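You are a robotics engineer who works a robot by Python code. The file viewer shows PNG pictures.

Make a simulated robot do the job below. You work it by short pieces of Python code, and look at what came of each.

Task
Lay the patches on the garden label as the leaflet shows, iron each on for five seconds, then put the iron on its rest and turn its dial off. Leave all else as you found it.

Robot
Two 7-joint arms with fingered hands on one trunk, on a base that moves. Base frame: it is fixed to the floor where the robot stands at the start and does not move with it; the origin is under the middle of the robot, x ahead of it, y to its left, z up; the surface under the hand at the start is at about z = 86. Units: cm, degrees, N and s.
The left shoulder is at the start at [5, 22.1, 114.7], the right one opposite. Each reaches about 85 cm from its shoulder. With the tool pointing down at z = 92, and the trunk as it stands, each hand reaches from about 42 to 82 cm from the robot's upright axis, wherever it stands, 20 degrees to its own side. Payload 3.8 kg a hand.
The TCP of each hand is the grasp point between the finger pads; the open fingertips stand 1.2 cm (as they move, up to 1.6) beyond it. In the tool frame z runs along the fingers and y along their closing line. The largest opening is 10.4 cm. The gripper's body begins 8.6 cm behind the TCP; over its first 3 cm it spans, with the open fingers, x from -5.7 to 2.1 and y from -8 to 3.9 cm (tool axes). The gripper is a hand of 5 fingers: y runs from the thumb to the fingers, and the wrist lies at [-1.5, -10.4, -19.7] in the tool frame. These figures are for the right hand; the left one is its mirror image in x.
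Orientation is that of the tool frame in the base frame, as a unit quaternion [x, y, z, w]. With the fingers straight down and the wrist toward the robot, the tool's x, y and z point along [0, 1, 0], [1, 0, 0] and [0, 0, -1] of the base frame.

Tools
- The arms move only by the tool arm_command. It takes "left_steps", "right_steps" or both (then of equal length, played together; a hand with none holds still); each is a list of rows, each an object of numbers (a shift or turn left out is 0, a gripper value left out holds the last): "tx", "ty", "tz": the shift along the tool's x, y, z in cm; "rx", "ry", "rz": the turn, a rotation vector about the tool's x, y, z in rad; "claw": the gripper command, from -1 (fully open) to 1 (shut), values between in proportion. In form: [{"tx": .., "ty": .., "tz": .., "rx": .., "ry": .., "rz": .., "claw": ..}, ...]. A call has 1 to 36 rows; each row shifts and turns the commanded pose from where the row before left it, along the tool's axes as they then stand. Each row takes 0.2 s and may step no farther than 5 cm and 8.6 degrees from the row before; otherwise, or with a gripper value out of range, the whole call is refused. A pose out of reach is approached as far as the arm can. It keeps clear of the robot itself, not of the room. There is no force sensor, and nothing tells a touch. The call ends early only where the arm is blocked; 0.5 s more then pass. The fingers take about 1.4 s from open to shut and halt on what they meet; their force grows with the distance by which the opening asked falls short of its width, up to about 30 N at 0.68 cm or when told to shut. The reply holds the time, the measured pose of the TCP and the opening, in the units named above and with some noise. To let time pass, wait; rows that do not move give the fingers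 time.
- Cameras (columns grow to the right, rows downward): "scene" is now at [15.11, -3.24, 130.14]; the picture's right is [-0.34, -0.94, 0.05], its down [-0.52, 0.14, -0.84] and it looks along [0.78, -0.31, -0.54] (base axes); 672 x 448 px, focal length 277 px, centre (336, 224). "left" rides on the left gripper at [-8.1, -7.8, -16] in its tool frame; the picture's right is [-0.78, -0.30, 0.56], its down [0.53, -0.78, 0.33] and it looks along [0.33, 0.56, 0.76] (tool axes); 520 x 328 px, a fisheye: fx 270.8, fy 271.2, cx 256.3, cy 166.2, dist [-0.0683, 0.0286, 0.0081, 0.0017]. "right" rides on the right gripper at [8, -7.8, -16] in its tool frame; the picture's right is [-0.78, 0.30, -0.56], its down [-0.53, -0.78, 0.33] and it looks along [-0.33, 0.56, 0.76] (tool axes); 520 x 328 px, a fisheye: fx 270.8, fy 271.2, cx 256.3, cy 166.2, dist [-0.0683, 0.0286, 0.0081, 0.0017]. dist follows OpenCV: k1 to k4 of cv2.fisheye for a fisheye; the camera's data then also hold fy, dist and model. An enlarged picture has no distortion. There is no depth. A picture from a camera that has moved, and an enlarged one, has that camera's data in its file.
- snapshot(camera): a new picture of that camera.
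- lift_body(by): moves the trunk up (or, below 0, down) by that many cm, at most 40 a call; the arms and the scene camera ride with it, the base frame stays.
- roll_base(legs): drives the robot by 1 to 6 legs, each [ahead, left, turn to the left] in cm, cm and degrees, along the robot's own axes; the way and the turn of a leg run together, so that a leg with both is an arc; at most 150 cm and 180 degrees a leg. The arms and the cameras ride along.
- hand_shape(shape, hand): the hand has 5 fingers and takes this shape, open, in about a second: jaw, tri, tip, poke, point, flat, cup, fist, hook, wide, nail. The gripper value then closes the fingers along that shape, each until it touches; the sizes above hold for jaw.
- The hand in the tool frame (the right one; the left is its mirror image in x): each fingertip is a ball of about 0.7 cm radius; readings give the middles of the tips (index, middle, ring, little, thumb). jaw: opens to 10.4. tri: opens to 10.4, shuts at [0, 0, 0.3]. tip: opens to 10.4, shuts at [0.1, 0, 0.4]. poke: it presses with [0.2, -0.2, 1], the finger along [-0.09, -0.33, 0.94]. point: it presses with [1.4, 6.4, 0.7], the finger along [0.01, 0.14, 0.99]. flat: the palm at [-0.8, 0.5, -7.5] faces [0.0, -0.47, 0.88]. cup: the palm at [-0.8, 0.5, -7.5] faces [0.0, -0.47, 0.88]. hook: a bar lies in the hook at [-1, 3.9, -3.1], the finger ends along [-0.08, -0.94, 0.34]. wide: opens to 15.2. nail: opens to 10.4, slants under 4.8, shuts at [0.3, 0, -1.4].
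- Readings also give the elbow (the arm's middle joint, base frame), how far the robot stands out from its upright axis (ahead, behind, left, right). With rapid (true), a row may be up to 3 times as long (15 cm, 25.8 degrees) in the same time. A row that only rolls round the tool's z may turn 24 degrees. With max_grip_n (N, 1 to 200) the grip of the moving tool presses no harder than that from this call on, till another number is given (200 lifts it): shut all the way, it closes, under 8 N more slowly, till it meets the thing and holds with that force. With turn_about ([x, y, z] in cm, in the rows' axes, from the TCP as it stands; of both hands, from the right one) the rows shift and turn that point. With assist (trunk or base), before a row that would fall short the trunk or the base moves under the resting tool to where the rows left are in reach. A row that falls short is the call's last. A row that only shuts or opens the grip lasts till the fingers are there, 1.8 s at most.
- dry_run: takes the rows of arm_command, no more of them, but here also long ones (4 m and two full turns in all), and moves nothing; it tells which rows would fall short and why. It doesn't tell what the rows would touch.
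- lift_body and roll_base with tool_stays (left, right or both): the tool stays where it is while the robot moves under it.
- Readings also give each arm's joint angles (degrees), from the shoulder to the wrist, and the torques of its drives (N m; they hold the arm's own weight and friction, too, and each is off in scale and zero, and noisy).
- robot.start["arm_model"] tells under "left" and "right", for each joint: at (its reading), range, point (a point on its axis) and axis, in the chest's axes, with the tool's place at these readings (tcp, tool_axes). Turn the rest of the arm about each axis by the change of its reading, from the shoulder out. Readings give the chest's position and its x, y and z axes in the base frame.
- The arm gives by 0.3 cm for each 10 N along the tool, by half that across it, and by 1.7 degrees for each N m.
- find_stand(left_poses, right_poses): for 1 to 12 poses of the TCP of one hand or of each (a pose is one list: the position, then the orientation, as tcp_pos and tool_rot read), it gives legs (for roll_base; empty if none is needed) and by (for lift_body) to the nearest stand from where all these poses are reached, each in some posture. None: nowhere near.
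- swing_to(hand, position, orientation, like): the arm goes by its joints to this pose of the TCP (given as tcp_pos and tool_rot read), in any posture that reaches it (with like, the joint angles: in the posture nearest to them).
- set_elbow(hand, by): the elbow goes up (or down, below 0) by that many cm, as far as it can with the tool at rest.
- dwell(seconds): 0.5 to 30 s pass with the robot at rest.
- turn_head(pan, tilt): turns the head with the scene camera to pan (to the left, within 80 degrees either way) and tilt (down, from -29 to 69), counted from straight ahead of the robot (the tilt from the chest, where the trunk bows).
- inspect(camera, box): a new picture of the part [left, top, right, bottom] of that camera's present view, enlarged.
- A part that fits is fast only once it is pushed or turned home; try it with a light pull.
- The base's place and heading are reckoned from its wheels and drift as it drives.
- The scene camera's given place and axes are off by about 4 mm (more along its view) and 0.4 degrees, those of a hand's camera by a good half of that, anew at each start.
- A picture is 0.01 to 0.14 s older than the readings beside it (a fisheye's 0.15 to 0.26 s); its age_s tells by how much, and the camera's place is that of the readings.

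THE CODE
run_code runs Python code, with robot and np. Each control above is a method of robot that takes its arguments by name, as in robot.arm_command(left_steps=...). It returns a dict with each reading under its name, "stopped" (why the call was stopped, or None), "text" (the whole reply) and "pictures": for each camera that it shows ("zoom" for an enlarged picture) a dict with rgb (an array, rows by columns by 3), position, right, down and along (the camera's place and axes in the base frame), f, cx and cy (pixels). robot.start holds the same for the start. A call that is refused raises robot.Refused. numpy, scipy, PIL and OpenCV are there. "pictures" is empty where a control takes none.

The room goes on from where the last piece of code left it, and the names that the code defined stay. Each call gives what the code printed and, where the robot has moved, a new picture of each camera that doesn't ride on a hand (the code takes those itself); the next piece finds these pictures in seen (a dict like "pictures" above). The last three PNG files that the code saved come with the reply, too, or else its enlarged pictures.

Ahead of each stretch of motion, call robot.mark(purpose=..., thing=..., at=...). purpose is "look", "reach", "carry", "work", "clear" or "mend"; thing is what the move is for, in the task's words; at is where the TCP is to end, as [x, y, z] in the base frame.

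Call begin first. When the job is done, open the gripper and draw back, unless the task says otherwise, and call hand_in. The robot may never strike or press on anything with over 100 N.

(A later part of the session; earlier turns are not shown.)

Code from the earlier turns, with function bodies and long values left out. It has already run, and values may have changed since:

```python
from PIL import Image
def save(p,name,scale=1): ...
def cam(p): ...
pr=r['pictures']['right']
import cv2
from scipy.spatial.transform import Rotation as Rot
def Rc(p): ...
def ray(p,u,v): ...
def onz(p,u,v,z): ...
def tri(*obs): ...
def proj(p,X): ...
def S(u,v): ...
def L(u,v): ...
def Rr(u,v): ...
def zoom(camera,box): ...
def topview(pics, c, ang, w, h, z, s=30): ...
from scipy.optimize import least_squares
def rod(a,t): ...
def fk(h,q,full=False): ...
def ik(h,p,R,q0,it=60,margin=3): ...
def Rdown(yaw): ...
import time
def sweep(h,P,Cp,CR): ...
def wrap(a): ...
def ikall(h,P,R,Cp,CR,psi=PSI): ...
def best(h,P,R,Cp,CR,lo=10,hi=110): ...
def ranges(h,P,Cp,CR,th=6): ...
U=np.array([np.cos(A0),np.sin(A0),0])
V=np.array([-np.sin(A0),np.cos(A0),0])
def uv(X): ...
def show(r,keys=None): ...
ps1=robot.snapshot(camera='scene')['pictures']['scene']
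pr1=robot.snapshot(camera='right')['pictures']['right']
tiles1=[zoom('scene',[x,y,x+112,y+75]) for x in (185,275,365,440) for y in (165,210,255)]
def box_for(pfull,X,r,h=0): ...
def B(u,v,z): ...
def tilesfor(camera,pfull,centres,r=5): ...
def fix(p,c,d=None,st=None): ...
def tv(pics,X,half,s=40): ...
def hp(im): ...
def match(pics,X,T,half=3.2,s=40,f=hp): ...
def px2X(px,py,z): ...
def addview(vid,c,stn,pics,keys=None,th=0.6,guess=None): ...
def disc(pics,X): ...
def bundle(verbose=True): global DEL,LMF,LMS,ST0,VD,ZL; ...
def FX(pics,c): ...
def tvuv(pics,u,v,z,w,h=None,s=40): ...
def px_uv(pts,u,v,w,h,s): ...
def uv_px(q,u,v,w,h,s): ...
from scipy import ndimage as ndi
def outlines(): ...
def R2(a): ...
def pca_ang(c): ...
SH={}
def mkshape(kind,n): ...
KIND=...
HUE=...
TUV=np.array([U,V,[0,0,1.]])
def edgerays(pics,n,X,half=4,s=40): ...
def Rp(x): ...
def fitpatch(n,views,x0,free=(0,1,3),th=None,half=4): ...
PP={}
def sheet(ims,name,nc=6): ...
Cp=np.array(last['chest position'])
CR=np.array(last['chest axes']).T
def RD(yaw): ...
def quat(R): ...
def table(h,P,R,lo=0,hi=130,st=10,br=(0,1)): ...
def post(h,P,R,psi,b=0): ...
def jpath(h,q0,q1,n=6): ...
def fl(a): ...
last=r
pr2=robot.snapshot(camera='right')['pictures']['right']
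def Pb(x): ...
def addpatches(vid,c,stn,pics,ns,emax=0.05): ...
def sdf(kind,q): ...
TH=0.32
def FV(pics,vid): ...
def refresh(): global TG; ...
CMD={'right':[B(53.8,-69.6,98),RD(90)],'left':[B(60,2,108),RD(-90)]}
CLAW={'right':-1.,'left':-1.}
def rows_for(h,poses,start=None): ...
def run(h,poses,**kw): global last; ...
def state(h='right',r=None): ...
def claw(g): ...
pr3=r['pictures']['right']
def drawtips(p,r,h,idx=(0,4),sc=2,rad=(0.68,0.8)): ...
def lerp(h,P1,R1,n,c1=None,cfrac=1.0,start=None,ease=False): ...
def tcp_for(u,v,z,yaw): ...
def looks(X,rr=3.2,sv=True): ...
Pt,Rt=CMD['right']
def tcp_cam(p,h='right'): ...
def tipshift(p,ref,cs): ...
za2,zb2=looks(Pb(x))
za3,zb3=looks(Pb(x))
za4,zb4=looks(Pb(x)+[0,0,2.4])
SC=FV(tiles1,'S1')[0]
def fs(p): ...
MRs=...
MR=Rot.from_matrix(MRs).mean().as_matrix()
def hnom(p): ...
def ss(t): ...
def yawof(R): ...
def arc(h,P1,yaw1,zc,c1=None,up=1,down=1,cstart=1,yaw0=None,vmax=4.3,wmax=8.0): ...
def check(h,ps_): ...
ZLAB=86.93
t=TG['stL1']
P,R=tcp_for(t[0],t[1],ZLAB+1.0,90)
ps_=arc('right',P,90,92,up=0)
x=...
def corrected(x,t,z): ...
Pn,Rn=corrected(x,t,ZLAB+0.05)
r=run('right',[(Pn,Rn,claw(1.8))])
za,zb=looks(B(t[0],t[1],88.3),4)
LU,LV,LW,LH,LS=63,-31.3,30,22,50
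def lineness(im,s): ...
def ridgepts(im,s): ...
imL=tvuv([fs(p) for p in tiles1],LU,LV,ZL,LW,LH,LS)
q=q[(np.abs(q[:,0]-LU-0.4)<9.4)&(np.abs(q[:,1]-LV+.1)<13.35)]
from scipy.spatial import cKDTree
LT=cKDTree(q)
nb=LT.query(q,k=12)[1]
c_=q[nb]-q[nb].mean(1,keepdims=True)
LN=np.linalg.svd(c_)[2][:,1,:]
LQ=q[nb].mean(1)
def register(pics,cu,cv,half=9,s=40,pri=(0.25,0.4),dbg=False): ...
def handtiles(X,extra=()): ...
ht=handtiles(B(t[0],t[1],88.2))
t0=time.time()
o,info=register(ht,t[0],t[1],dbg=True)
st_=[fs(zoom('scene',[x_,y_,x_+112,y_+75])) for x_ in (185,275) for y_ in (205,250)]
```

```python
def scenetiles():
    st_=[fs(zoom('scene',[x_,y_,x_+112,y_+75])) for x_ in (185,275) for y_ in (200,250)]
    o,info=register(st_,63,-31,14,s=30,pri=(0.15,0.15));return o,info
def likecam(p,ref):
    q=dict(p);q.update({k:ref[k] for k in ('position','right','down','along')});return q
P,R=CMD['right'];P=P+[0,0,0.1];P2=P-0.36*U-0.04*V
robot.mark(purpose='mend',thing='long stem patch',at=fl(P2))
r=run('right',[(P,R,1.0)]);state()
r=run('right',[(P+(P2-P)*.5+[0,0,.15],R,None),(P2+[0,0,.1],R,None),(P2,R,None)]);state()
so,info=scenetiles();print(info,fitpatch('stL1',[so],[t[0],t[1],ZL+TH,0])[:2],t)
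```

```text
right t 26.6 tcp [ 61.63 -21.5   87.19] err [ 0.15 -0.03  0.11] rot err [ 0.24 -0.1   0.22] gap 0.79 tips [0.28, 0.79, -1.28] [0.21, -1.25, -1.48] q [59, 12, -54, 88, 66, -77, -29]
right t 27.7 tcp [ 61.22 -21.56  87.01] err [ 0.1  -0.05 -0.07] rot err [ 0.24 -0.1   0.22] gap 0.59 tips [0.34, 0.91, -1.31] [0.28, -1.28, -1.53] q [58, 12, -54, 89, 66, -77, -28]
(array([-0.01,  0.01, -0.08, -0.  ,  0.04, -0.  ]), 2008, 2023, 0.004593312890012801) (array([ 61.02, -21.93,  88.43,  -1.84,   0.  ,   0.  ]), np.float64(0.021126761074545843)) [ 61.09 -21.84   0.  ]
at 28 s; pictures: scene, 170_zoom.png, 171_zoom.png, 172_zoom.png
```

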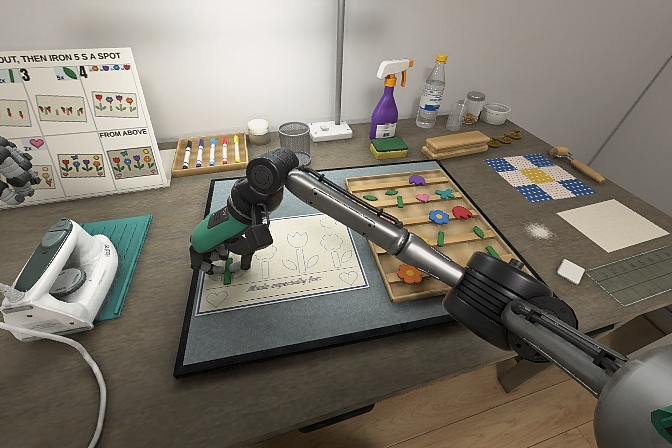

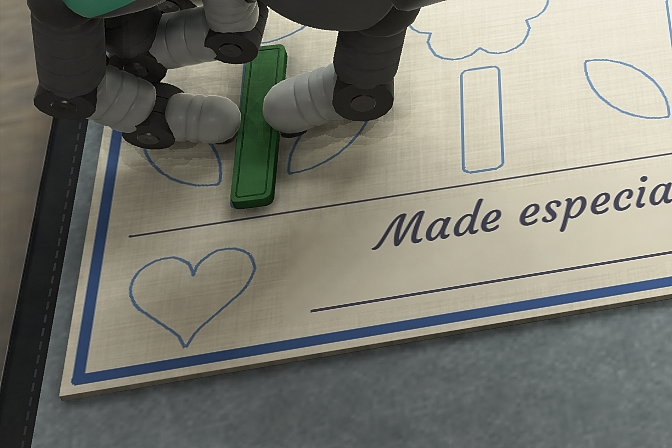

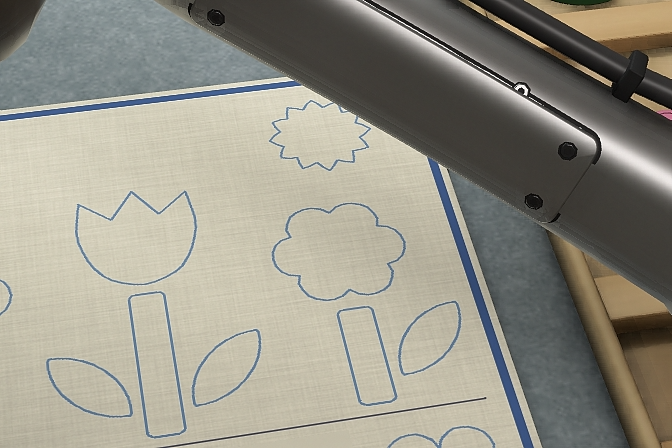

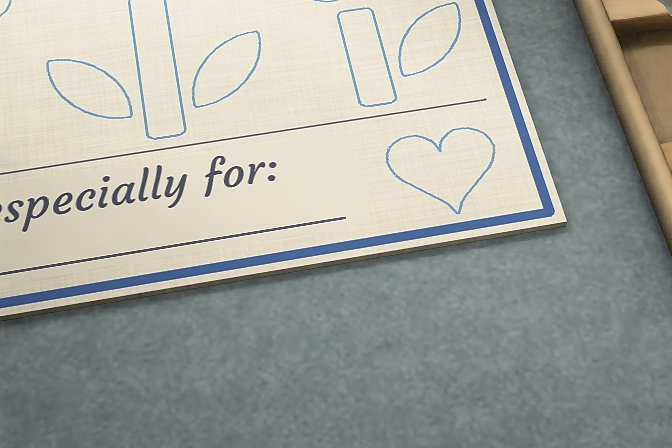

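```python
ZLAB=87.05;GPP=np.array([0.25,-0.3,0]);TERR=np.array([0.12,-0.08])
PLACED={}
def topick(n,yaw,gap,dz=0,du=0,dv=0,zc=92.5,yaw0=None,what=None):
    x=PP[n];P,R=tcp_for(x[0]+du,x[1]+dv,x[2]-1.48+dz,yaw)
    robot.mark(purpose='reach',thing=what or WHAT[KIND[n]],at=fl(P))
    ps_=arc('right',P+[0,0,0.25],yaw,zc,claw(gap),up=1,down=1,yaw0=yaw0)+[(P,R,None)]
    assert check('right',ps_);run('right',ps_);state()
WHAT=dict(stL='long stem patch',stS='short stem patch',lf='leaf patch',tul='tulip patch',fl='flower patch',sun='sun patch',but='butterfly patch',h='heart patch')
def handzoom(X,rr=3.5):
    pf=robot.snapshot(camera='right')['pictures']['right'];return fix(hnom(zoom('right',box_for(pf,X,rr,0.5))),'right')
def scenezoom(X,rr=4): return fs(zoom('scene',box_for(fs(ps1),X,rr,0.5)))
def inhand(n,x0=None):
    P,R=CMD['right'];x0=np.array(PP[n] if x0 is None else x0,float);x0[2]=P[2]+1.42
    hz=handzoom(Pb(x0));x,e,ims=fitpatch(n,[[hz]],x0)
    g=R.T@(Pb(x)-P);print(n,'in hand',g[:2],'turn',round(x[3]-yawof(R),1),'fit',round(e,3));return g[:2],x[3]-yawof(R),hz
def pinch(n,force=5):
    P,R=CMD['right'];run('right',[(P,R,1.0)],max_grip_n=force);state()
    return inhand(n)
def tohover(n,tn,g,rel,sym=360,near=90,h=0.45,zc=92.5,yaw0=None):
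    t=TG[tn];yaw=t[2]-rel;yaw+=sym*np.round((near-yaw)/sym);R=RD(yaw);P=B(t[0]-TERR[0],t[1]-TERR[1],ZLAB+h)-R@np.r_[g,0]
    robot.mark(purpose='carry',thing=WHAT[KIND[n]],at=fl(P-[0,0,h]))
    P0,R0=CMD['right'];lift=[(P0+[0,0,0.6],R0,None),(P0+[0,0,1.4],R0,None)];CMD['right']=[lift[-1][0],R0]
    ps_=lift+arc('right',P+[0,0,0.3],yaw,zc,up=0,down=1,yaw0=yaw0)+[(P,R,None)];CMD['right']=[P0,R0]
    assert check('right',ps_);run('right',ps_);state();print('yaw',round(yaw,1))
    return measure(n,tn,g,rel)
def measure(n,tn,g,rel):
    t=TG[tn];P,R=CMD['right'];X=P+R@np.r_[g,-1.42]
    ht=handtiles(X);ho,hi=register(ht,t[0],t[1]);so,si=scenetiles()
    if ho is None: print('hand not registered');ho=ht;hi=(np.zeros(6),)
    sz=[likecam(scenezoom(X),so[0] if so else SC)]
    M=Rc(ho[0])@Rc(ht[0]).T;Xt=ho[0]['position']+M@(X-ht[0]['position']);th=rel+yawof(M@R)
    x0=np.r_[uv(Xt),th];print('tcp err',hi[0][:3],'carried',x0)
    xa,ea,_=fitpatch(n,[ho],x0);xs,es,_=fitpatch(n,[sz],x0);x,e,ims=fitpatch(n,[ho,sz],x0,free=(0,1,2,3,4,5))
    print('hand',xa[:4],round(ea,3),'scene',xs[:4],round(es,3));print('both',x,round(e,3),'target',t)
    big=[cv2.resize(i,None,fx=2,fy=2) for i in ims];sheet(big,'t.png',2);save(ht[0],'z1.png',1.3);save(sz[0],'z2.png',1.3)
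    return x0,xa,xs,x
P,R=CMD['right'];robot.mark(purpose='clear',thing='long stem patch',at=fl(P+[0,0,2]))
run('right',[(P,R,claw(1.8))]);PLACED['stL1']='stL1'
topick('stL1',89.7,1.8)
g,rel,hz=pinch('stL1')
m=tohover('stL1','stL2',g,rel,180)
```

```text
right t 32.9 tcp [ 54.08 -69.76  88.13] err [-0.03 -0.2  -0.07] rot err [ 0.2   0.25 -0.1 ] gap 1.83 tips [0.34, 1.71, -1.34] [0.35, -1.77, -1.51] q [11, 74, -2, 97, 111, -89, -82]
right t 34.2 tcp [ 54.08 -69.74  88.16] err [-0.03 -0.17 -0.04] rot err [ 0.09  0.24 -0.1 ] gap 0.58 tips [0.3, 0.83, -1.34] [0.15, -1.29, -1.55] q [11, 74, -2, 97, 111, -89, -82]
stL1 in hand [ 0.16 -0.22] turn -85.2 fit 0.018
right t 37.7 tcp [ 61.05 -34.32  87.46] err [-0.05 -0.   -0.04] rot err [-0.11 -0.12  0.26] gap 0.45 tips [0.41, 0.75, -1.28] [0.37, -1.25, -1.5] q [51, 30, -44, 101, 74, -82, -36]
yaw 85.2
tcp err [-0.01 -0.1   0.14] carried [ 60.91 -34.62  89.06   0.12]
hand [ 60.82 -34.75  89.06   0.34] 0.013 scene [ 60.56 -34.65  89.06  -2.99] 0.008
both [ 60.95 -34.76  88.85  -3.11  -7.76  34.39] 0.019 target [ 61.04 -34.61   0.  ]
at 38 s; pictures: scene, t.png, z1.png, z2.png
```

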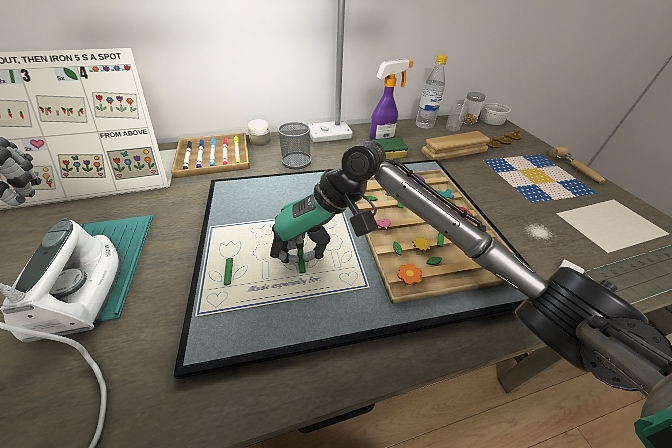

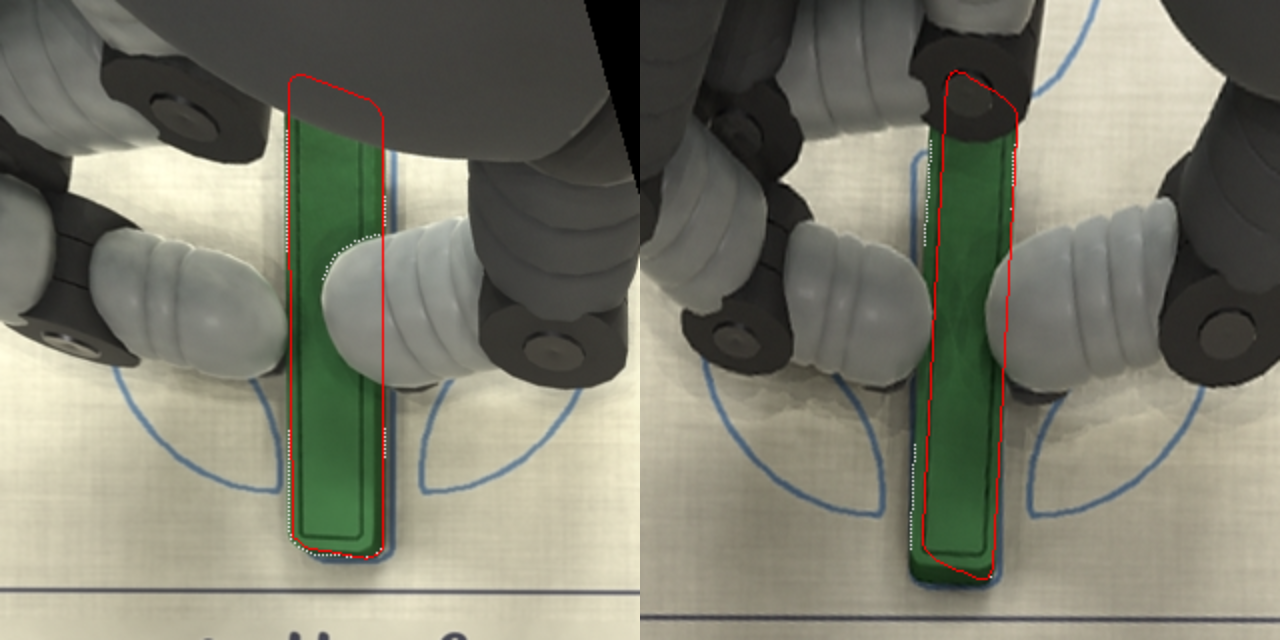

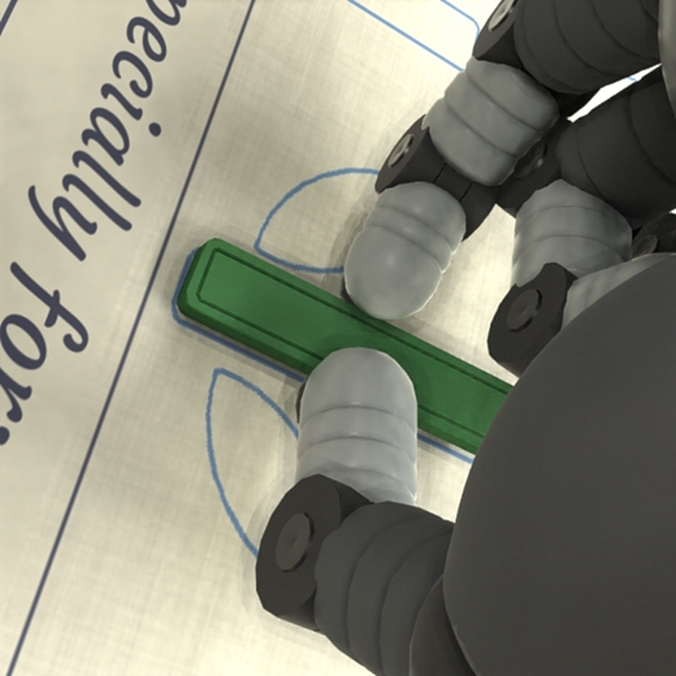

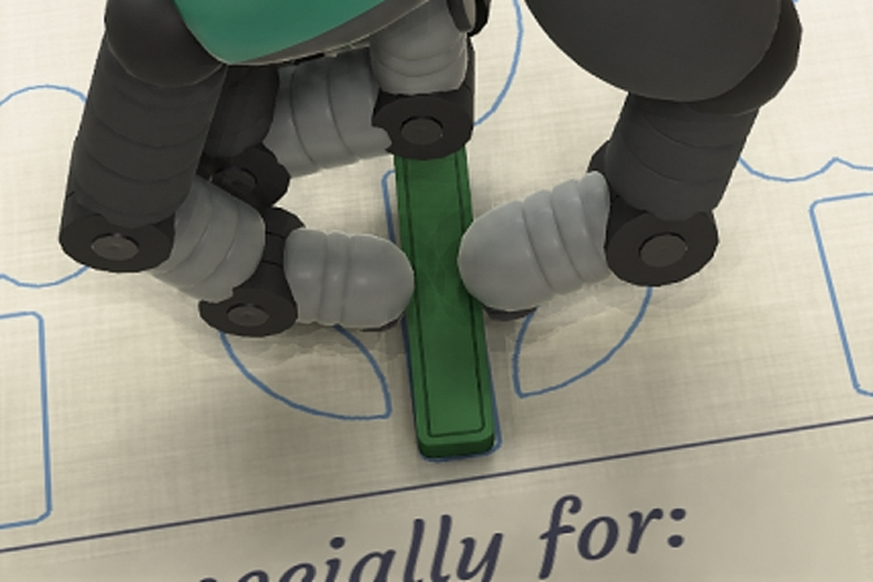

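```python
def edgerays(pics,n,X,half=4,s=40):
    im=tvuv(pics,X[0],X[1],X[2],2*half,s=s);hsv=cv2.cvtColor(cv2.GaussianBlur(im,(0,0),1.0).astype(np.float32)/255,cv2.COLOR_RGB2HSV)
    H=hsv[...,0]/2;Sx=hsv[...,1]*255;Vx=hsv[...,2]*255;lo,hi,sm=HUE[n]
    m=(((H>lo)&(H<hi))|((H+180>lo)&(H+180<hi)))&(Sx>sm)&(Vx>14)
    m=ndi.binary_opening(ndi.binary_closing(m,np.ones((5,5))),np.ones((4,4)))
    if n in('flO','flB'):
        yel=ndi.binary_opening((H>19)&(H<32)&(Sx>150),np.ones((15,15)));m|=ndi.binary_dilation(yel,np.ones((9,9)))
    m=ndi.binary_fill_holes(m);lab,k=ndi.label(m)
    if k==0: return None,im
    N=im.shape[0];yy,xx=np.mgrid[:N,:N];wt=np.exp(-((yy-N/2)**2+(xx-N/2)**2)/(2*(0.8*s)**2))
    sc=ndi.sum(wt,lab,range(1,k+1));keep=1+np.nonzero(sc>0.25*sc.max())[0];m=np.isin(lab,keep)
    occ=(((Sx<24)&(Vx<222))|((Sx<45)&(Vx<75)))&~m|(im.sum(2)==0);occ=ndi.binary_dilation(ndi.binary_opening(occ,np.ones((6,6))),np.ones((11,11)))
    c=np.concatenate(cv2.findContours(m.astype(np.uint8),cv2.RETR_EXTERNAL,cv2.CHAIN_APPROX_NONE)[0])[::2,0]
    c=c[~occ[c[:,1],c[:,0]]]
    if len(c)<15: return None,im
    P=np.c_[px_uv(c,X[0],X[1],2*half,2*half,s),np.full(len(c),X[2])];o=TUV@pics[0]['position']
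    im=im.copy();im[c[:,1],c[:,0]]=(255,255,255)
    return (o,P-o),im
def fitpatch(n,views,x0,free=(0,1,3),th=None,half=4,sig=(9,9,0.25,99,12,12)):
    th=th or TH;x0=np.r_[x0,np.zeros(6-len(x0))];E=[];ims=[]
    for pics in views:
        e,im=edgerays(pics,n,x0[:3],half);ims.append(im)
        if e is not None:E.append(e)
    if not E: return x0,9.,ims
    free=list(free);sig=np.array(sig,float)[free]
    def res(y):
        x=x0.copy();x[free]=y;R=Rp(x);r=[]
        for o,d in E:
            ol=R.T@(o-x[:3]);dl=d@R
            r.append(np.min([sdf(KIND[n],(ol+dl*((zz-ol[2])/dl[:,2])[:,None])[:,:2]) for zz in np.linspace(-th,0,5)],0))
        return np.concatenate(r+[np.tile((y-x0[free])/sig*0.02,12)])
    y=x0[free]
    for fs_,ls in ((0.12,'cauchy'),(0.03,'cauchy')):
        s=least_squares(res,y,loss=ls,f_scale=fs_,x_scale=[[.1,.1,.1,3,3,3][i] for i in free],jac=lambda y:np.stack([(res(y+e)-res(y-e))/(2*e.sum()) for e in np.diag([[.01,.01,.01,.3,.3,.3][i] for i in free])],1),max_nfev=30);y=s.x
    x=x0.copy();x[free]=y;R=Rp(x)
    for im,pics in zip(ims,views):
        o=TUV@pics[0]['position']
        P=np.c_[SH[KIND[n]]['c'],np.zeros(len(SH[KIND[n]]['c']))]@R.T+x[:3];P=o+(P-o)*((x0[2]-o[2])/(P[:,2]-o[2]))[:,None]
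        cv2.polylines(im,[np.round(uv_px(P[:,:2],x0[0],x0[1],2*half,2*half,40)).astype(np.int32)],True,(255,0,0),1)
    return x,np.median(np.abs(s.fun[:-12*len(free)])),ims
m=measure('stL1','stL2',g,rel)
def setdown(n,tn,x,h=0.0):
    t=TG[tn];Pn,Rn=corrected(x,t,ZLAB+h);P=CMD['right'][0]
    run('right',[(np.r_[Pn[:2],(P[2]+Pn[2])/2],Rn,None),(Pn,Rn,None)]);state()
    return lying(n,tn,h)
def lying(n,tn,h=0.0):
    t=TG[tn];so,si=scenetiles();X=B(t[0],t[1],ZL+TH+h);sz=[likecam(scenezoom(X),so[0] if so else SC)]
    x,e,ims=fitpatch(n,[sz],[t[0],t[1],ZL+TH+h,t[2]]);print(n,'lies off by',np.r_[x[:2]-t[:2],x[3]-t[2]],'fit',round(e,3));save(sz[0],'z2.png',1.3);return x
x=m[3].copy();x[0]=(x[0]+m[0][0])/2
x=setdown('stL1','stL2',x)
```

```text
tcp err [-0.01 -0.1   0.14] carried [ 60.91 -34.62  89.06   0.12]
hand [ 60.82 -34.75  89.06   0.4 ] 0.01 scene [ 60.6  -34.66  89.06  -2.79] 0.011
both [ 60.93 -34.69  88.89  -2.84  -7.2    6.21] 0.014 target [ 61.04 -34.61   0.  ]
right t 38.4 tcp [ 61.1  -34.17  87.17] err [-0.1   0.05  0.12] rot err [ 0.02 -0.23  0.08] gap 0.46 tips [0.41, 0.75, -1.28] [0.37, -1.25, -1.5] q [52, 29, -44, 100, 75, -82, -39]
stL1 lies off by [ 0.09  0.03 -0.53] fit 0.022
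at 38 s; pictures: scene, t.png, z1.png, z2.png
```

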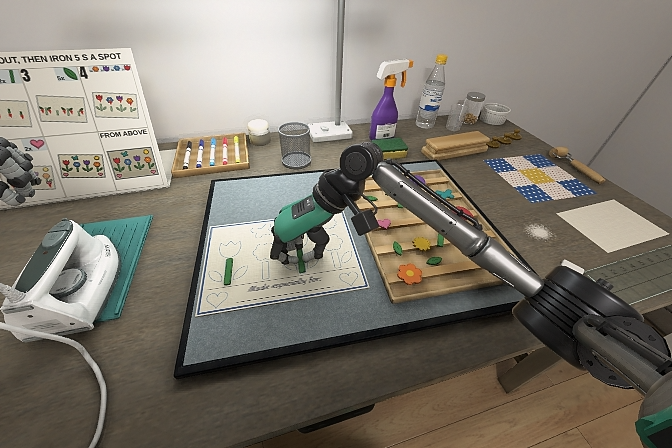

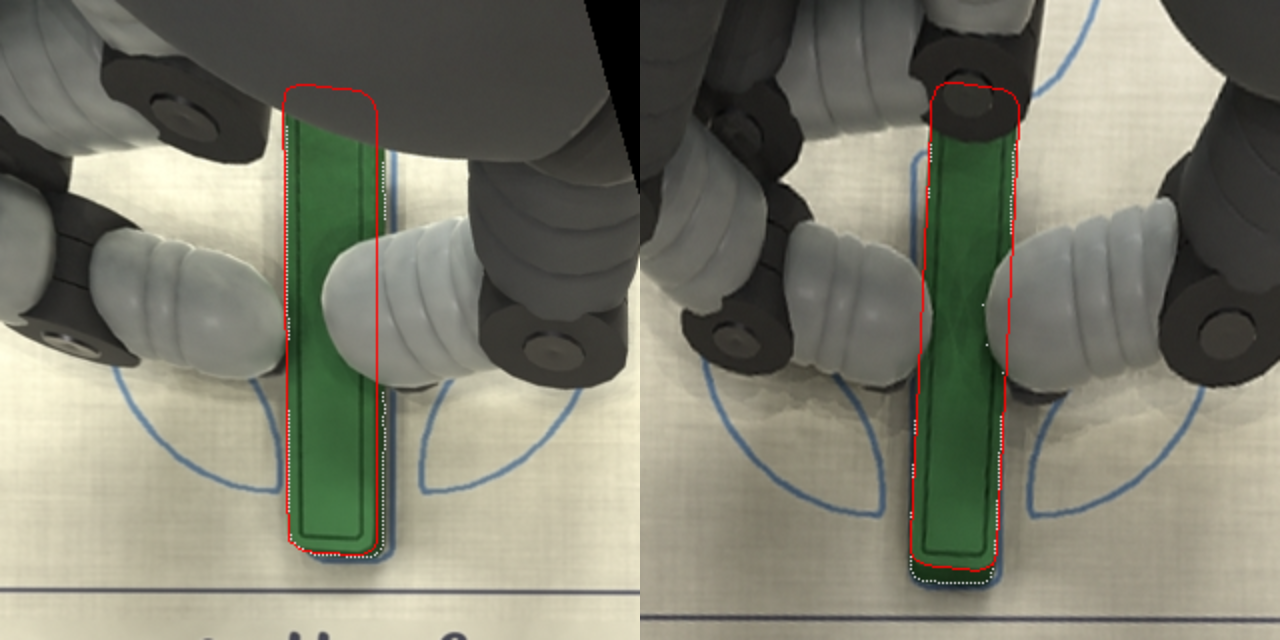

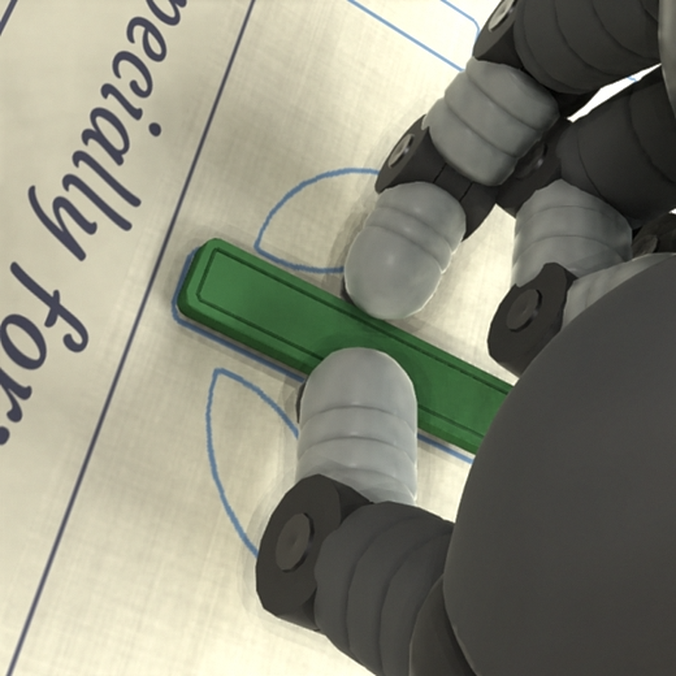

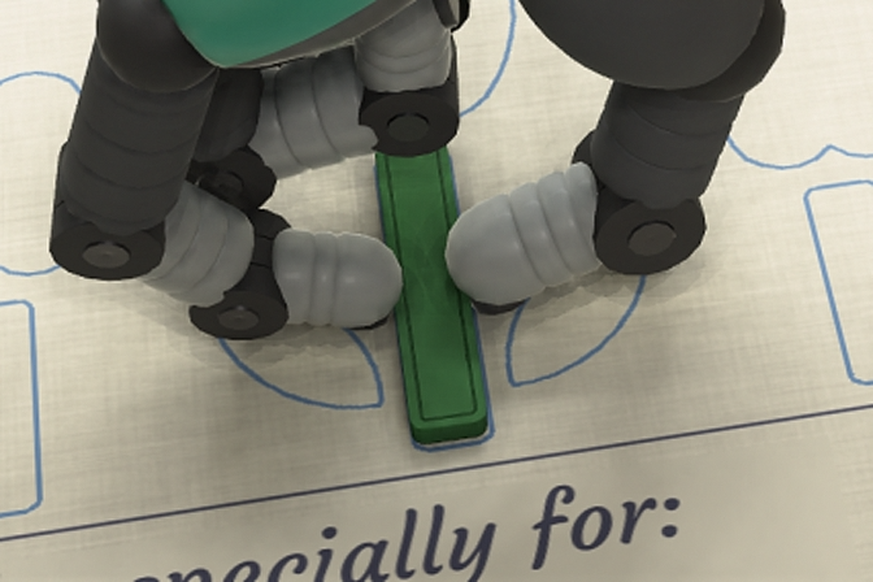

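```python
TERR=np.array([0.05,-0.09])
def letgo(n,tn,gap):
    P,R=CMD['right'];robot.mark(purpose='clear',thing=WHAT[KIND[n]],at=fl(P+[0,0,2]));run('right',[(P,R,claw(gap))]);PLACED[tn]=n
def measure(n,tn,g,rel):
    t=TG[tn];P,R=CMD['right'];X=P+R@np.r_[g,ZTOP]
    ht=handtiles(X);ho,hi=register(ht,t[0],t[1]);so,si=scenetiles()
    if ho is None: print('hand not registered');ho=ht;hi=(np.zeros(6),)
    sz=[likecam(scenezoom(X),so[0] if so else SC)]
    M=Rc(ho[0])@Rc(ht[0]).T;Xt=ho[0]['position']+M@(X-ht[0]['position']);th=rel+yawof(M@R);th=t[2]+wrap(th-t[2]) if SYM[KIND[n]]==360 else t[2]+wrap((th-t[2])*360/SYM[KIND[n]])*SYM[KIND[n]]/360
    x0=np.r_[uv(Xt),th];print('tcp err',hi[0][:3],'carried',x0)
    xa,ea,_=fitpatch(n,[ho],x0);xs,es,_=fitpatch(n,[sz],x0);x,e,ims=fitpatch(n,[ho,sz],x0,free=(0,1,2,3,4,5))
    print('hand',xa[:4],round(ea,3),'scene',xs[:4],round(es,3));print('both',x,round(e,3),'target',t)
    sheet([cv2.resize(i,None,fx=1.5,fy=1.5) for i in ims],'t.png',2)
    return x0,xa,xs,x
ZTOP=-1.42;SYM=dict(stL=180,stS=180,lf=180,tul=360,fl=60,sun=30,but=360,h=360)
def survey(ns=None,tray=()):
    so,si=scenetiles();ref=so[0] if so else SC
    for tn in (ns or PLACED):
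        n=PLACED[tn];t=TG[tn];x,e,_=fitpatch(n,[so],[t[0],t[1],ZL+TH,t[2]],half=3.5);print(tn,'off',np.r_[x[:2]-t[:2],x[3]-t[2]],round(e,3),end=' | ')
    print()
    for n in tray:
        x,e,_=fitpatch(n,[[likecam(scenezoom(Pb(PP[n])),ref)]],PP[n]);print(n,'moved',np.r_[x[:2]-PP[n][:2],x[3]-PP[n][3]],round(e,3),end=' | ')
    return so
letgo('stL1','stL2',1.8)
topick('stS1',90+PP['stS1'][3],1.8);survey()
g,rel,hz=pinch('stS1')
m=tohover('stS1','stS1',g,rel,180)
```

```text
right t 42.6 tcp [ 60.58 -61.91  88.28] err [ 0.09 -0.11  0.09] rot err [-0.23  0.04 -0.24] gap 1.73 tips [0.28, 1.67, -1.36] [0.24, -1.71, -1.47] q [22, 67, -12, 107, 93, -70, -41]
stL1 off [-0.   -0.09 -1.47] 0.017 | stL2 off [ 0.16 -0.01 -0.35] 0.021 | 
right t 43.9 tcp [ 60.58 -61.89  88.31] err [ 0.1  -0.09  0.12] rot err [-0.23  0.04 -0.24] gap 0.45 tips [0.36, 0.77, -1.23] [0.28, -1.41, -1.51] q [22, 67, -12, 107, 93, -70, -41]
stS1 in hand [ 0.31 -0.31] turn -88.9 fit 0.013
right t 47.2 tcp [ 60.42 -27.78  87.46] err [-0.01  0.05 -0.04] rot err [ 0.02 -0.23 -0.31] gap 0.39 tips [0.36, 0.77, -1.23] [0.28, -1.41, -1.51] q [55, 21, -49, 97, 71, -80, -33]
yaw 88.9
tcp err [ 0.01 -0.01 -0.  ] carried [ 60.12 -28.14  88.92  -0.28]
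hand [ 60.09 -28.2   88.92   4.03] 0.016 scene [ 60.16 -28.14  88.92   3.13] 0.024
both [ 60.16 -28.13  88.81   2.47  -4.32  -1.7 ] 0.016 target [ 60.16 -28.22   0.  ]
at 47 s; pictures: scene, t.png
```

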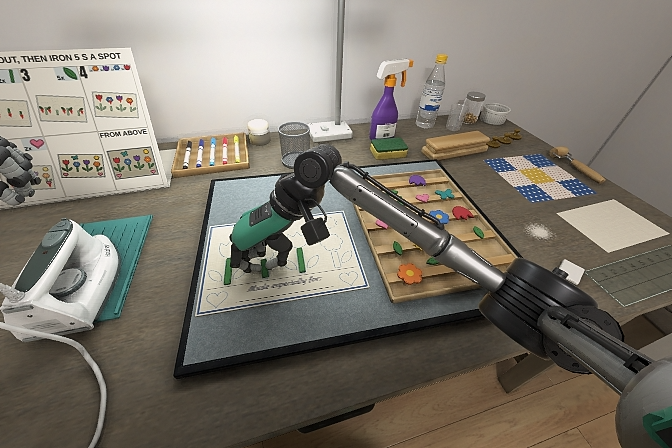

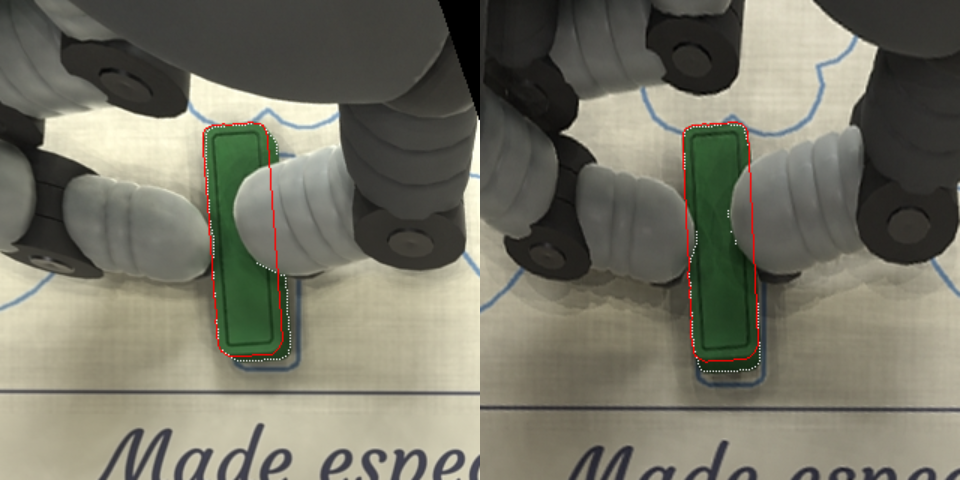

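```python
def ok(x,tn,tol=0.2,atol=4): return np.linalg.norm(x[:2]-TG[tn][:2])<tol and abs(x[3]-TG[tn][2])<atol
x=setdown('stS1','stS1',m[3]);assert ok(x,'stS1')
letgo('stS1','stS1',1.8)
topick('stS2',90+PP['stS2'][3],1.8);survey(tray=['sun','lf5','lf4','lf2'])
g,rel,hz=pinch('stS2')
m=tohover('stS2','stS2',g,rel,180)
```

```text
right t 47.8 tcp [ 60.38 -27.91  87.21] err [-0.06  0.02  0.16] rot err [-0.1  -0.24  0.21] gap 0.39 tips [0.36, 0.77, -1.23] [0.28, -1.41, -1.51] q [55, 22, -49, 98, 70, -80, -31]
stS1 lies off by [ 0.14 -0.03 -0.11] fit 0.029
right t 52.3 tcp [ 72.69 -58.28  88.11] err [ 0.09 -0.16 -0.06] rot err [ 0.11 -0.12  0.03] gap 1.84 tips [0.32, 1.58, -1.34] [0.34, -1.73, -1.49] q [58, 41, -32, 70, 84, -86, -61]
stL1 off [-0.   -0.09 -1.41] 0.015 | stL2 off [ 0.16 -0.01 -0.41] 0.022 | stS1 off [ 0.2  -0.02 -0.23] 0.016 | 
sun moved [ 0.03 -0.01 -0.18] 0.033 | lf5 moved [ 0.38 -0.93 39.44] 0.035 | lf4 moved [-0.01  0.02  0.13] 0.022 | lf2 moved [0.01 0.01 0.08] 0.012 | right t 53.6 tcp [ 72.67 -58.3   88.15] err [ 0.07 -0.18 -0.02] rot err [0.   0.   0.03] gap 0.63 tips [0.35, 0.86, -1.44] [0.29, -1.37, -1.46] q [58, 41, -32, 70, 84, -86, -61]
stS2 in hand [ 0.27 -0.26] turn -85.6 fit 0.015
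right t 56.1 tcp [ 60.35 -40.62  87.35] err [ 0.    0.04 -0.15] rot err [-0.13  0.22 -0.2 ] gap 0.61 tips [0.38, 0.94, -1.29] [0.29, -1.37, -1.46] q [47, 38, -38, 105, 80, -83, -41]
yaw 85.6
tcp err [ 0.07 -0.05  0.34] carried [ 60.14 -40.95  89.26  -0.3 ]
hand [ 60.06 -40.98  89.26   2.  ] 0.016 scene [ 59.72 -40.84  89.26  -1.24] 0.02
both [ 60.17 -40.91  89.07  -0.67  -6.49   4.67] 0.023 target [ 60.11 -40.99   0.  ]
at 56 s; pictures: scene, z2.png, t.png
```

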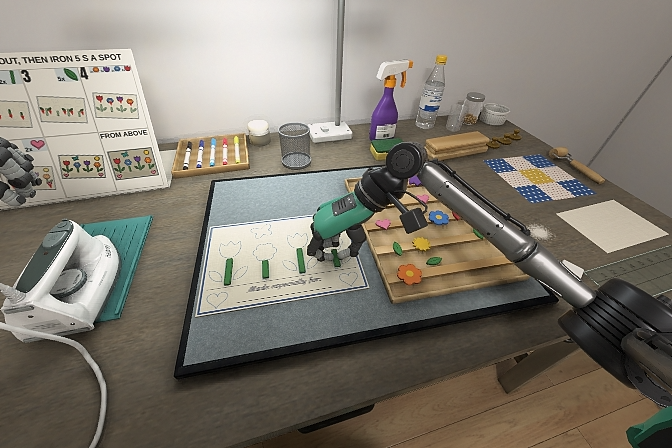

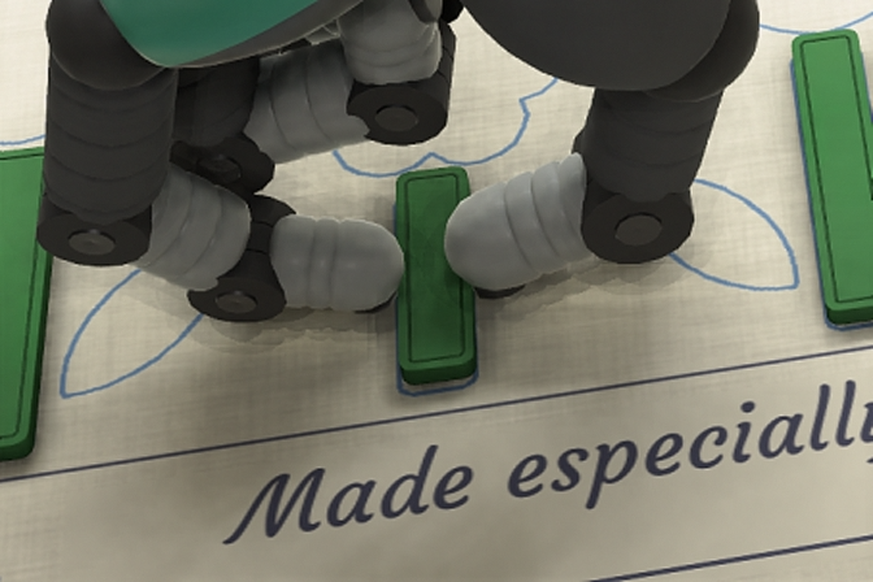

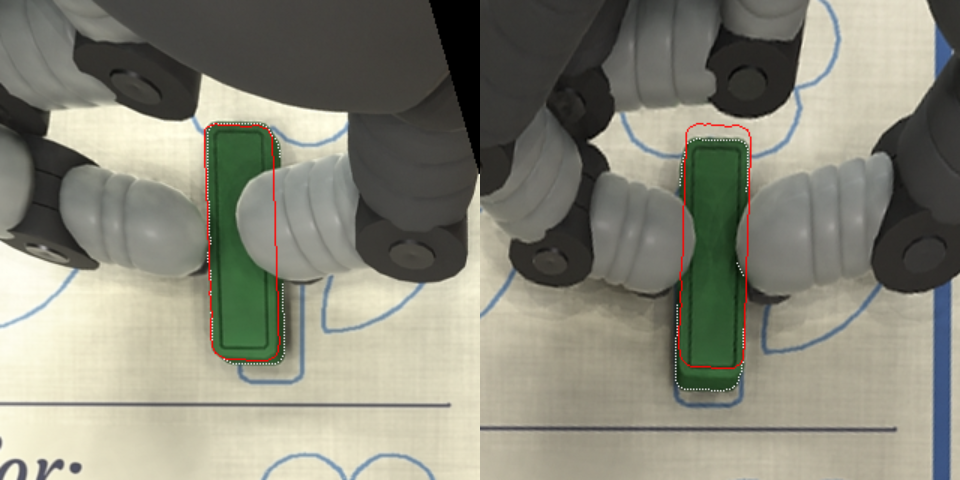

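```python
x=m[3].copy();x[0]+=0.1
x=setdown('stS2','stS2',x);assert ok(x,'stS2')
letgo('stS2','stS2',1.8)
for n,y in [('lf1',90),('lf3',88),('lf2',98),('lf5',94),('lf5',-86),('lf4',-23),('lf4',67),('lf2',8)]:
    P,R=tcp_for(*PP[n][:2],PP[n][2]-1.48,y);print(n,y,best('right',P,R,Cp,CR)[0].__round__(0))
for tn in ('lf1','lf2','lf3','lf4','lf5'):
    print(tn,TG[tn],ranges('right',B(*TG[tn][:2],87.5),Cp,CR),'(base yaw; add 12)')
```

```text
right t 56.8 tcp [ 60.27 -40.68  87.18] err [0.08 0.06 0.13] rot err [-0.12  0.11  0.05] gap 0.61 tips [0.38, 0.94, -1.29] [0.29, -1.37, -1.46] q [47, 39, -39, 105, 81, -82, -42]
stS2 lies off by [-0.06 -0.11  0.25] fit 0.011
lf1 90 42.0
lf3 88 37.0
lf2 98 42.0
lf5 94 -99
lf5 -86 21.0
lf4 -23 43.0
lf4 67 52.0
lf2 8 9.0
lf1 [ 60.51 -19.74  42.  ] [-70,150] (base yaw; add 12)
lf2 [ 60.49 -23.93 -42.  ] [-80,170] (base yaw; add 12)
lf3 [ 60.46 -32.51  42.  ] [-180,-170][-90,180] (base yaw; add 12)
lf4 [ 60.44 -36.7  -42.  ] [-180,-160][-100,180] (base yaw; add 12)
lf5 [ 60.42 -43.09 -42.  ] [-180,-150][-110,180] (base yaw; add 12)
at 58 s; pictures: scene, z2.png
```

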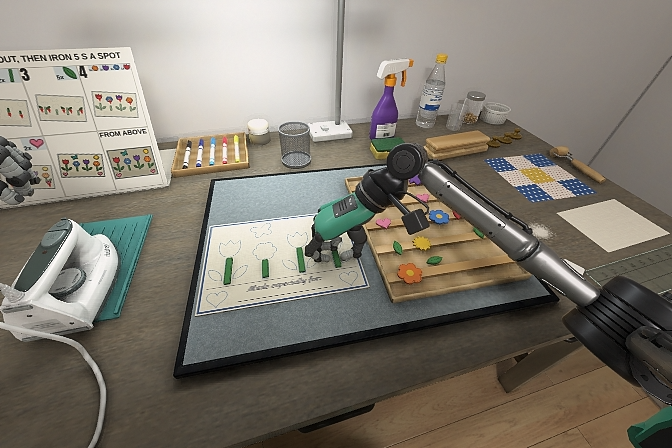

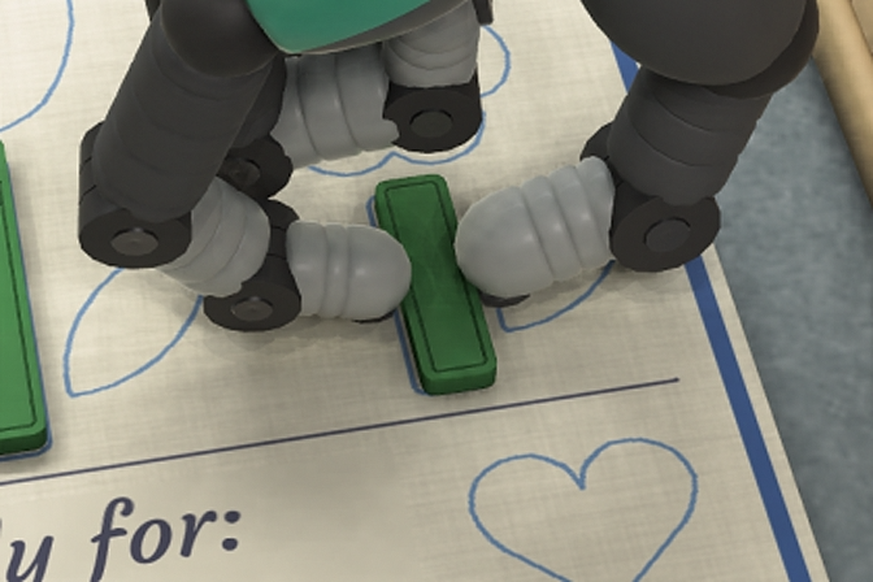

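```python
ZTOP=-1.3
def register2(pics,cu,cv): return register(pics,cu,cv,pri=(0.08,0.3))
import types
src_reg=register
def register(pics,cu,cv,half=9,s=40,pri=(0.1,0.3),dbg=False): return src_reg(pics,cu,cv,half,s,pri,dbg)
topick('lf1',90+PP['lf1'][3],2.3);survey(tray=['lf5','lf4'])
g,rel,hz=pinch('lf1')
m=tohover('lf1','lf2',g,rel,180,near=48,h=0.55)
```

```text
right t 60.4 tcp [ 59.94 -52.64  88.21] err [ 0.06 -0.14  0.06] rot err [-0.24  0.09 -0.26] gap 2.27 tips [0.23, 1.82, -1.31] [0.18, -2.06, -1.53] q [42, 52, -28, 102, 93, -88, -58]
stL1 off [-0.   -0.09 -1.46] 0.015 | stL2 off [ 0.16 -0.01 -0.37] 0.022 | stS1 off [ 0.15 -0.03 -0.1 ] 0.013 | stS2 off [-0.05 -0.1  -0.35] 0.014 | 
lf5 moved [0.   0.04 1.08] 0.015 | lf4 moved [-0.    0.02  0.15] 0.022 | right t 61.9 tcp [ 59.94 -52.6   88.26] err [ 0.05 -0.1   0.11] rot err [-0.24  0.09 -0.26] gap 0.82 tips [0.31, 1.02, -1.31] [0.35, -1.4, -1.54] q [42, 52, -28, 102, 93, -88, -58]
lf1 in hand [ 0.43 -0.29] turn -93.1 fit 0.009
right t 65.0 tcp [ 60.95 -23.96  87.54] err [-0.   -0.08 -0.06] rot err [-0.06  0.25  0.25] gap 0.82 tips [0.39, 1.0, -1.26] [0.25, -1.4, -1.5] q [54, 18, -55, 105, 42, -78, 13]
yaw 51.1
tcp err [ 0.1  -0.17 -0.01] carried [ 60.55 -24.01  88.89 -41.86]
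hand [ 60.62 -24.03  88.89 -36.61] 0.017 scene [ 60.62 -24.02  88.89 -35.22] 0.009
both [ 60.63 -24.06  88.87 -39.43  -3.38   4.75] 0.009 target [ 60.49 -23.93 -42.  ]
at 65 s; pictures: scene, t.png
```

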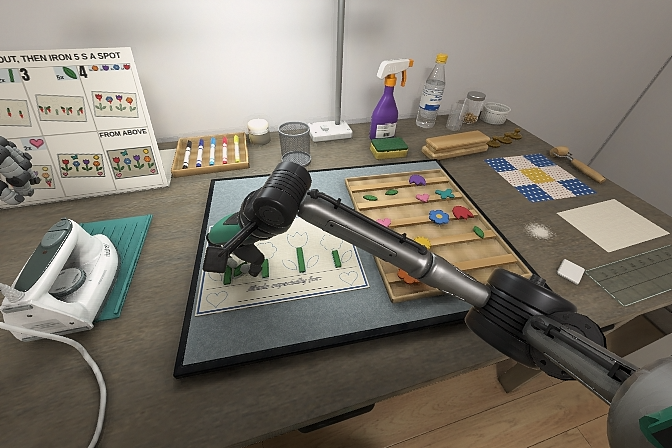

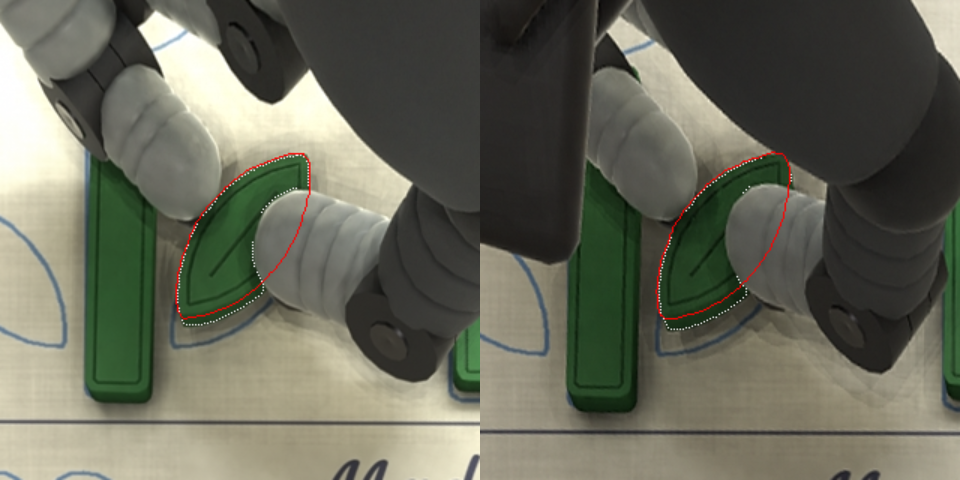

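```python
x=m[3].copy();x[3]=-38
x=setdown('lf1','lf2',x,0.37)
letgo('lf1','lf2',1.7);state();x=lying('lf1','lf2')
```

```text
right t 65.6 tcp [ 60.79 -23.74  87.5 ] err [-0.04  0.03  0.08] rot err [-0.17 -0.19  0.15] gap 0.82 tips [0.39, 1.0, -1.26] [0.25, -1.4, -1.5] q [53, 17, -56, 106, 38, -79, 18]
lf1 lies off by [-0.93  1.83 36.1 ] fit 0.187
right t 66.8 tcp [ 60.84 -23.76  87.46] err [0.   0.01 0.04] rot err [-0.28 -0.16  0.25] gap 1.55 tips [0.3, 1.43, -1.3] [0.15, -1.62, -1.42] q [53, 17, -56, 106, 38, -79, 18]
lf1 lies off by [0.02 0.26 8.09] fit 0.013
at 67 s; pictures: scene, z2.png
```

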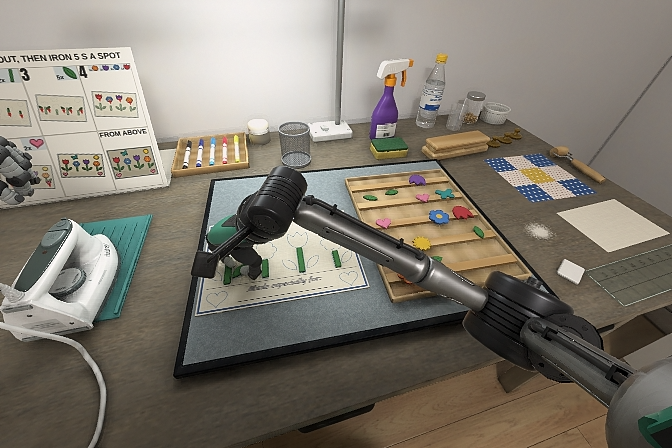

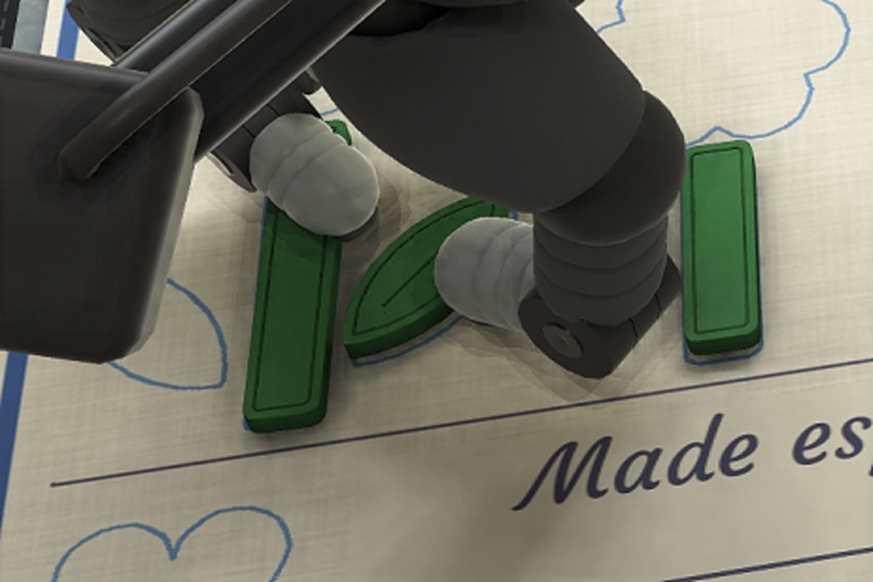

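```python
POSE={tn:np.array([TG[tn][0],TG[tn][1],ZL+TH,TG[tn][2],0,0]) for tn in PLACED}
_edgerays=edgerays
def edgerays(pics,n,X,half=4,s=40):
    e,im=_edgerays(pics,n,X,half,s)
    if e is None: return e,im
    o,d=e;keep=np.ones(len(d),bool)
    for tn,x in POSE.items():
        if PLACED[tn]==n or HUE[PLACED[tn]]!=HUE[n]: continue
        R=Rp(x);ol=R.T@(o-x[:3]);dl=d@R
        keep&=np.min([sdf(KIND[tn],(ol+dl*((zz-ol[2])/dl[:,2])[:,None])[:,:2]) for zz in np.linspace(-TH,0,3)],0)>0.17
    return ((o,d[keep]) if keep.sum()>15 else None),im
def letgo(n,tn,gap):
    P,R=CMD['right'];robot.mark(purpose='clear',thing=WHAT[KIND[n]],at=fl(P+[0,0,2]));run('right',[(P,R,claw(gap))]);PLACED[tn]=n;POSE[tn]=np.array([TG[tn][0],TG[tn][1],ZL+TH,TG[tn][2],0,0])
def survey(ns=None,tray=(),pic=True):
    so,si=scenetiles();ref=so[0] if so else SC
    for tn in (ns or PLACED):
        n=PLACED[tn];t=TG[tn];x,e,_=fitpatch(n,[so],[t[0],t[1],ZL+TH,t[2]],half=3.5);print(tn,'off',np.r_[x[:2]-t[:2],x[3]-t[2]],round(e,3),end=' | ')
        if e<0.03 and np.linalg.norm(x[:2]-t[:2])<0.5: POSE[tn]=x
    print()
    for n in tray:
        x,e,_=fitpatch(n,[[likecam(scenezoom(Pb(PP[n])),ref)]],PP[n]);print(n,'moved',np.r_[x[:2]-PP[n][:2],x[3]-PP[n][3]],round(e,3),end=' | ')
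    if pic: Image.fromarray(tvuv(so,LU,LV,ZL+TH/2,LW,LH,32)).save('lab.png')
    return so
topick('lf3',90+PP['lf3'][3],2.3);survey()
g,rel,hz=pinch('lf3')
m=tohover('lf3','lf4',g,rel,180,near=48,h=0.55)
```

```text
right t 70.5 tcp [ 60.78 -70.1   88.25] err [ 0.03 -0.04  0.04] rot err [-0.03  0.34 -0.03] gap 2.16 tips [0.23, 1.9, -1.31] [0.19, -1.9, -1.53] q [40, 61, -19, 81, 100, -96, -81]
stL1 off [ 0.01 -0.08 -1.35] 0.017 | stL2 off [ 0.16 -0.01 -0.37] 0.021 | stS1 off [ 0.15 -0.03 -0.26] 0.015 | stS2 off [-0.05 -0.1  -0.39] 0.013 | lf2 off [ 0.2   0.09 -0.41] 0.015 | 
right t 72.0 tcp [ 60.77 -70.11  88.23] err [ 0.02 -0.05  0.02] rot err [-0.03  0.34 -0.03] gap 0.91 tips [0.3, 1.12, -1.35] [0.26, -1.45, -1.5] q [40, 61, -19, 81, 100, -96, -81]
lf3 in hand [ 0.25 -0.21] turn -88.3 fit 0.01
right t 75.1 tcp [ 60.86 -36.57  87.62] err [0.15 0.07 0.02] rot err [-0.06 -0.22 -0.01] gap 0.86 tips [0.39, 1.11, -1.24] [0.43, -1.36, -1.53] q [44, 37, -43, 118, 49, -76, 9]
yaw 46.3
tcp err [ 0.16 -0.02  0.27] carried [ 60.55 -36.63  89.16 -42.14]
hand [ 60.5  -36.57  89.16 -44.93] 0.016 scene [ 60.3  -36.65  89.16 -44.27] 0.014
both [ 59.35 -36.57  90.48 -41.75  -1.32  10.36] 0.024 target [ 60.44 -36.7  -42.  ]
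at 75 s; pictures: scene, lab.png, t.png
```

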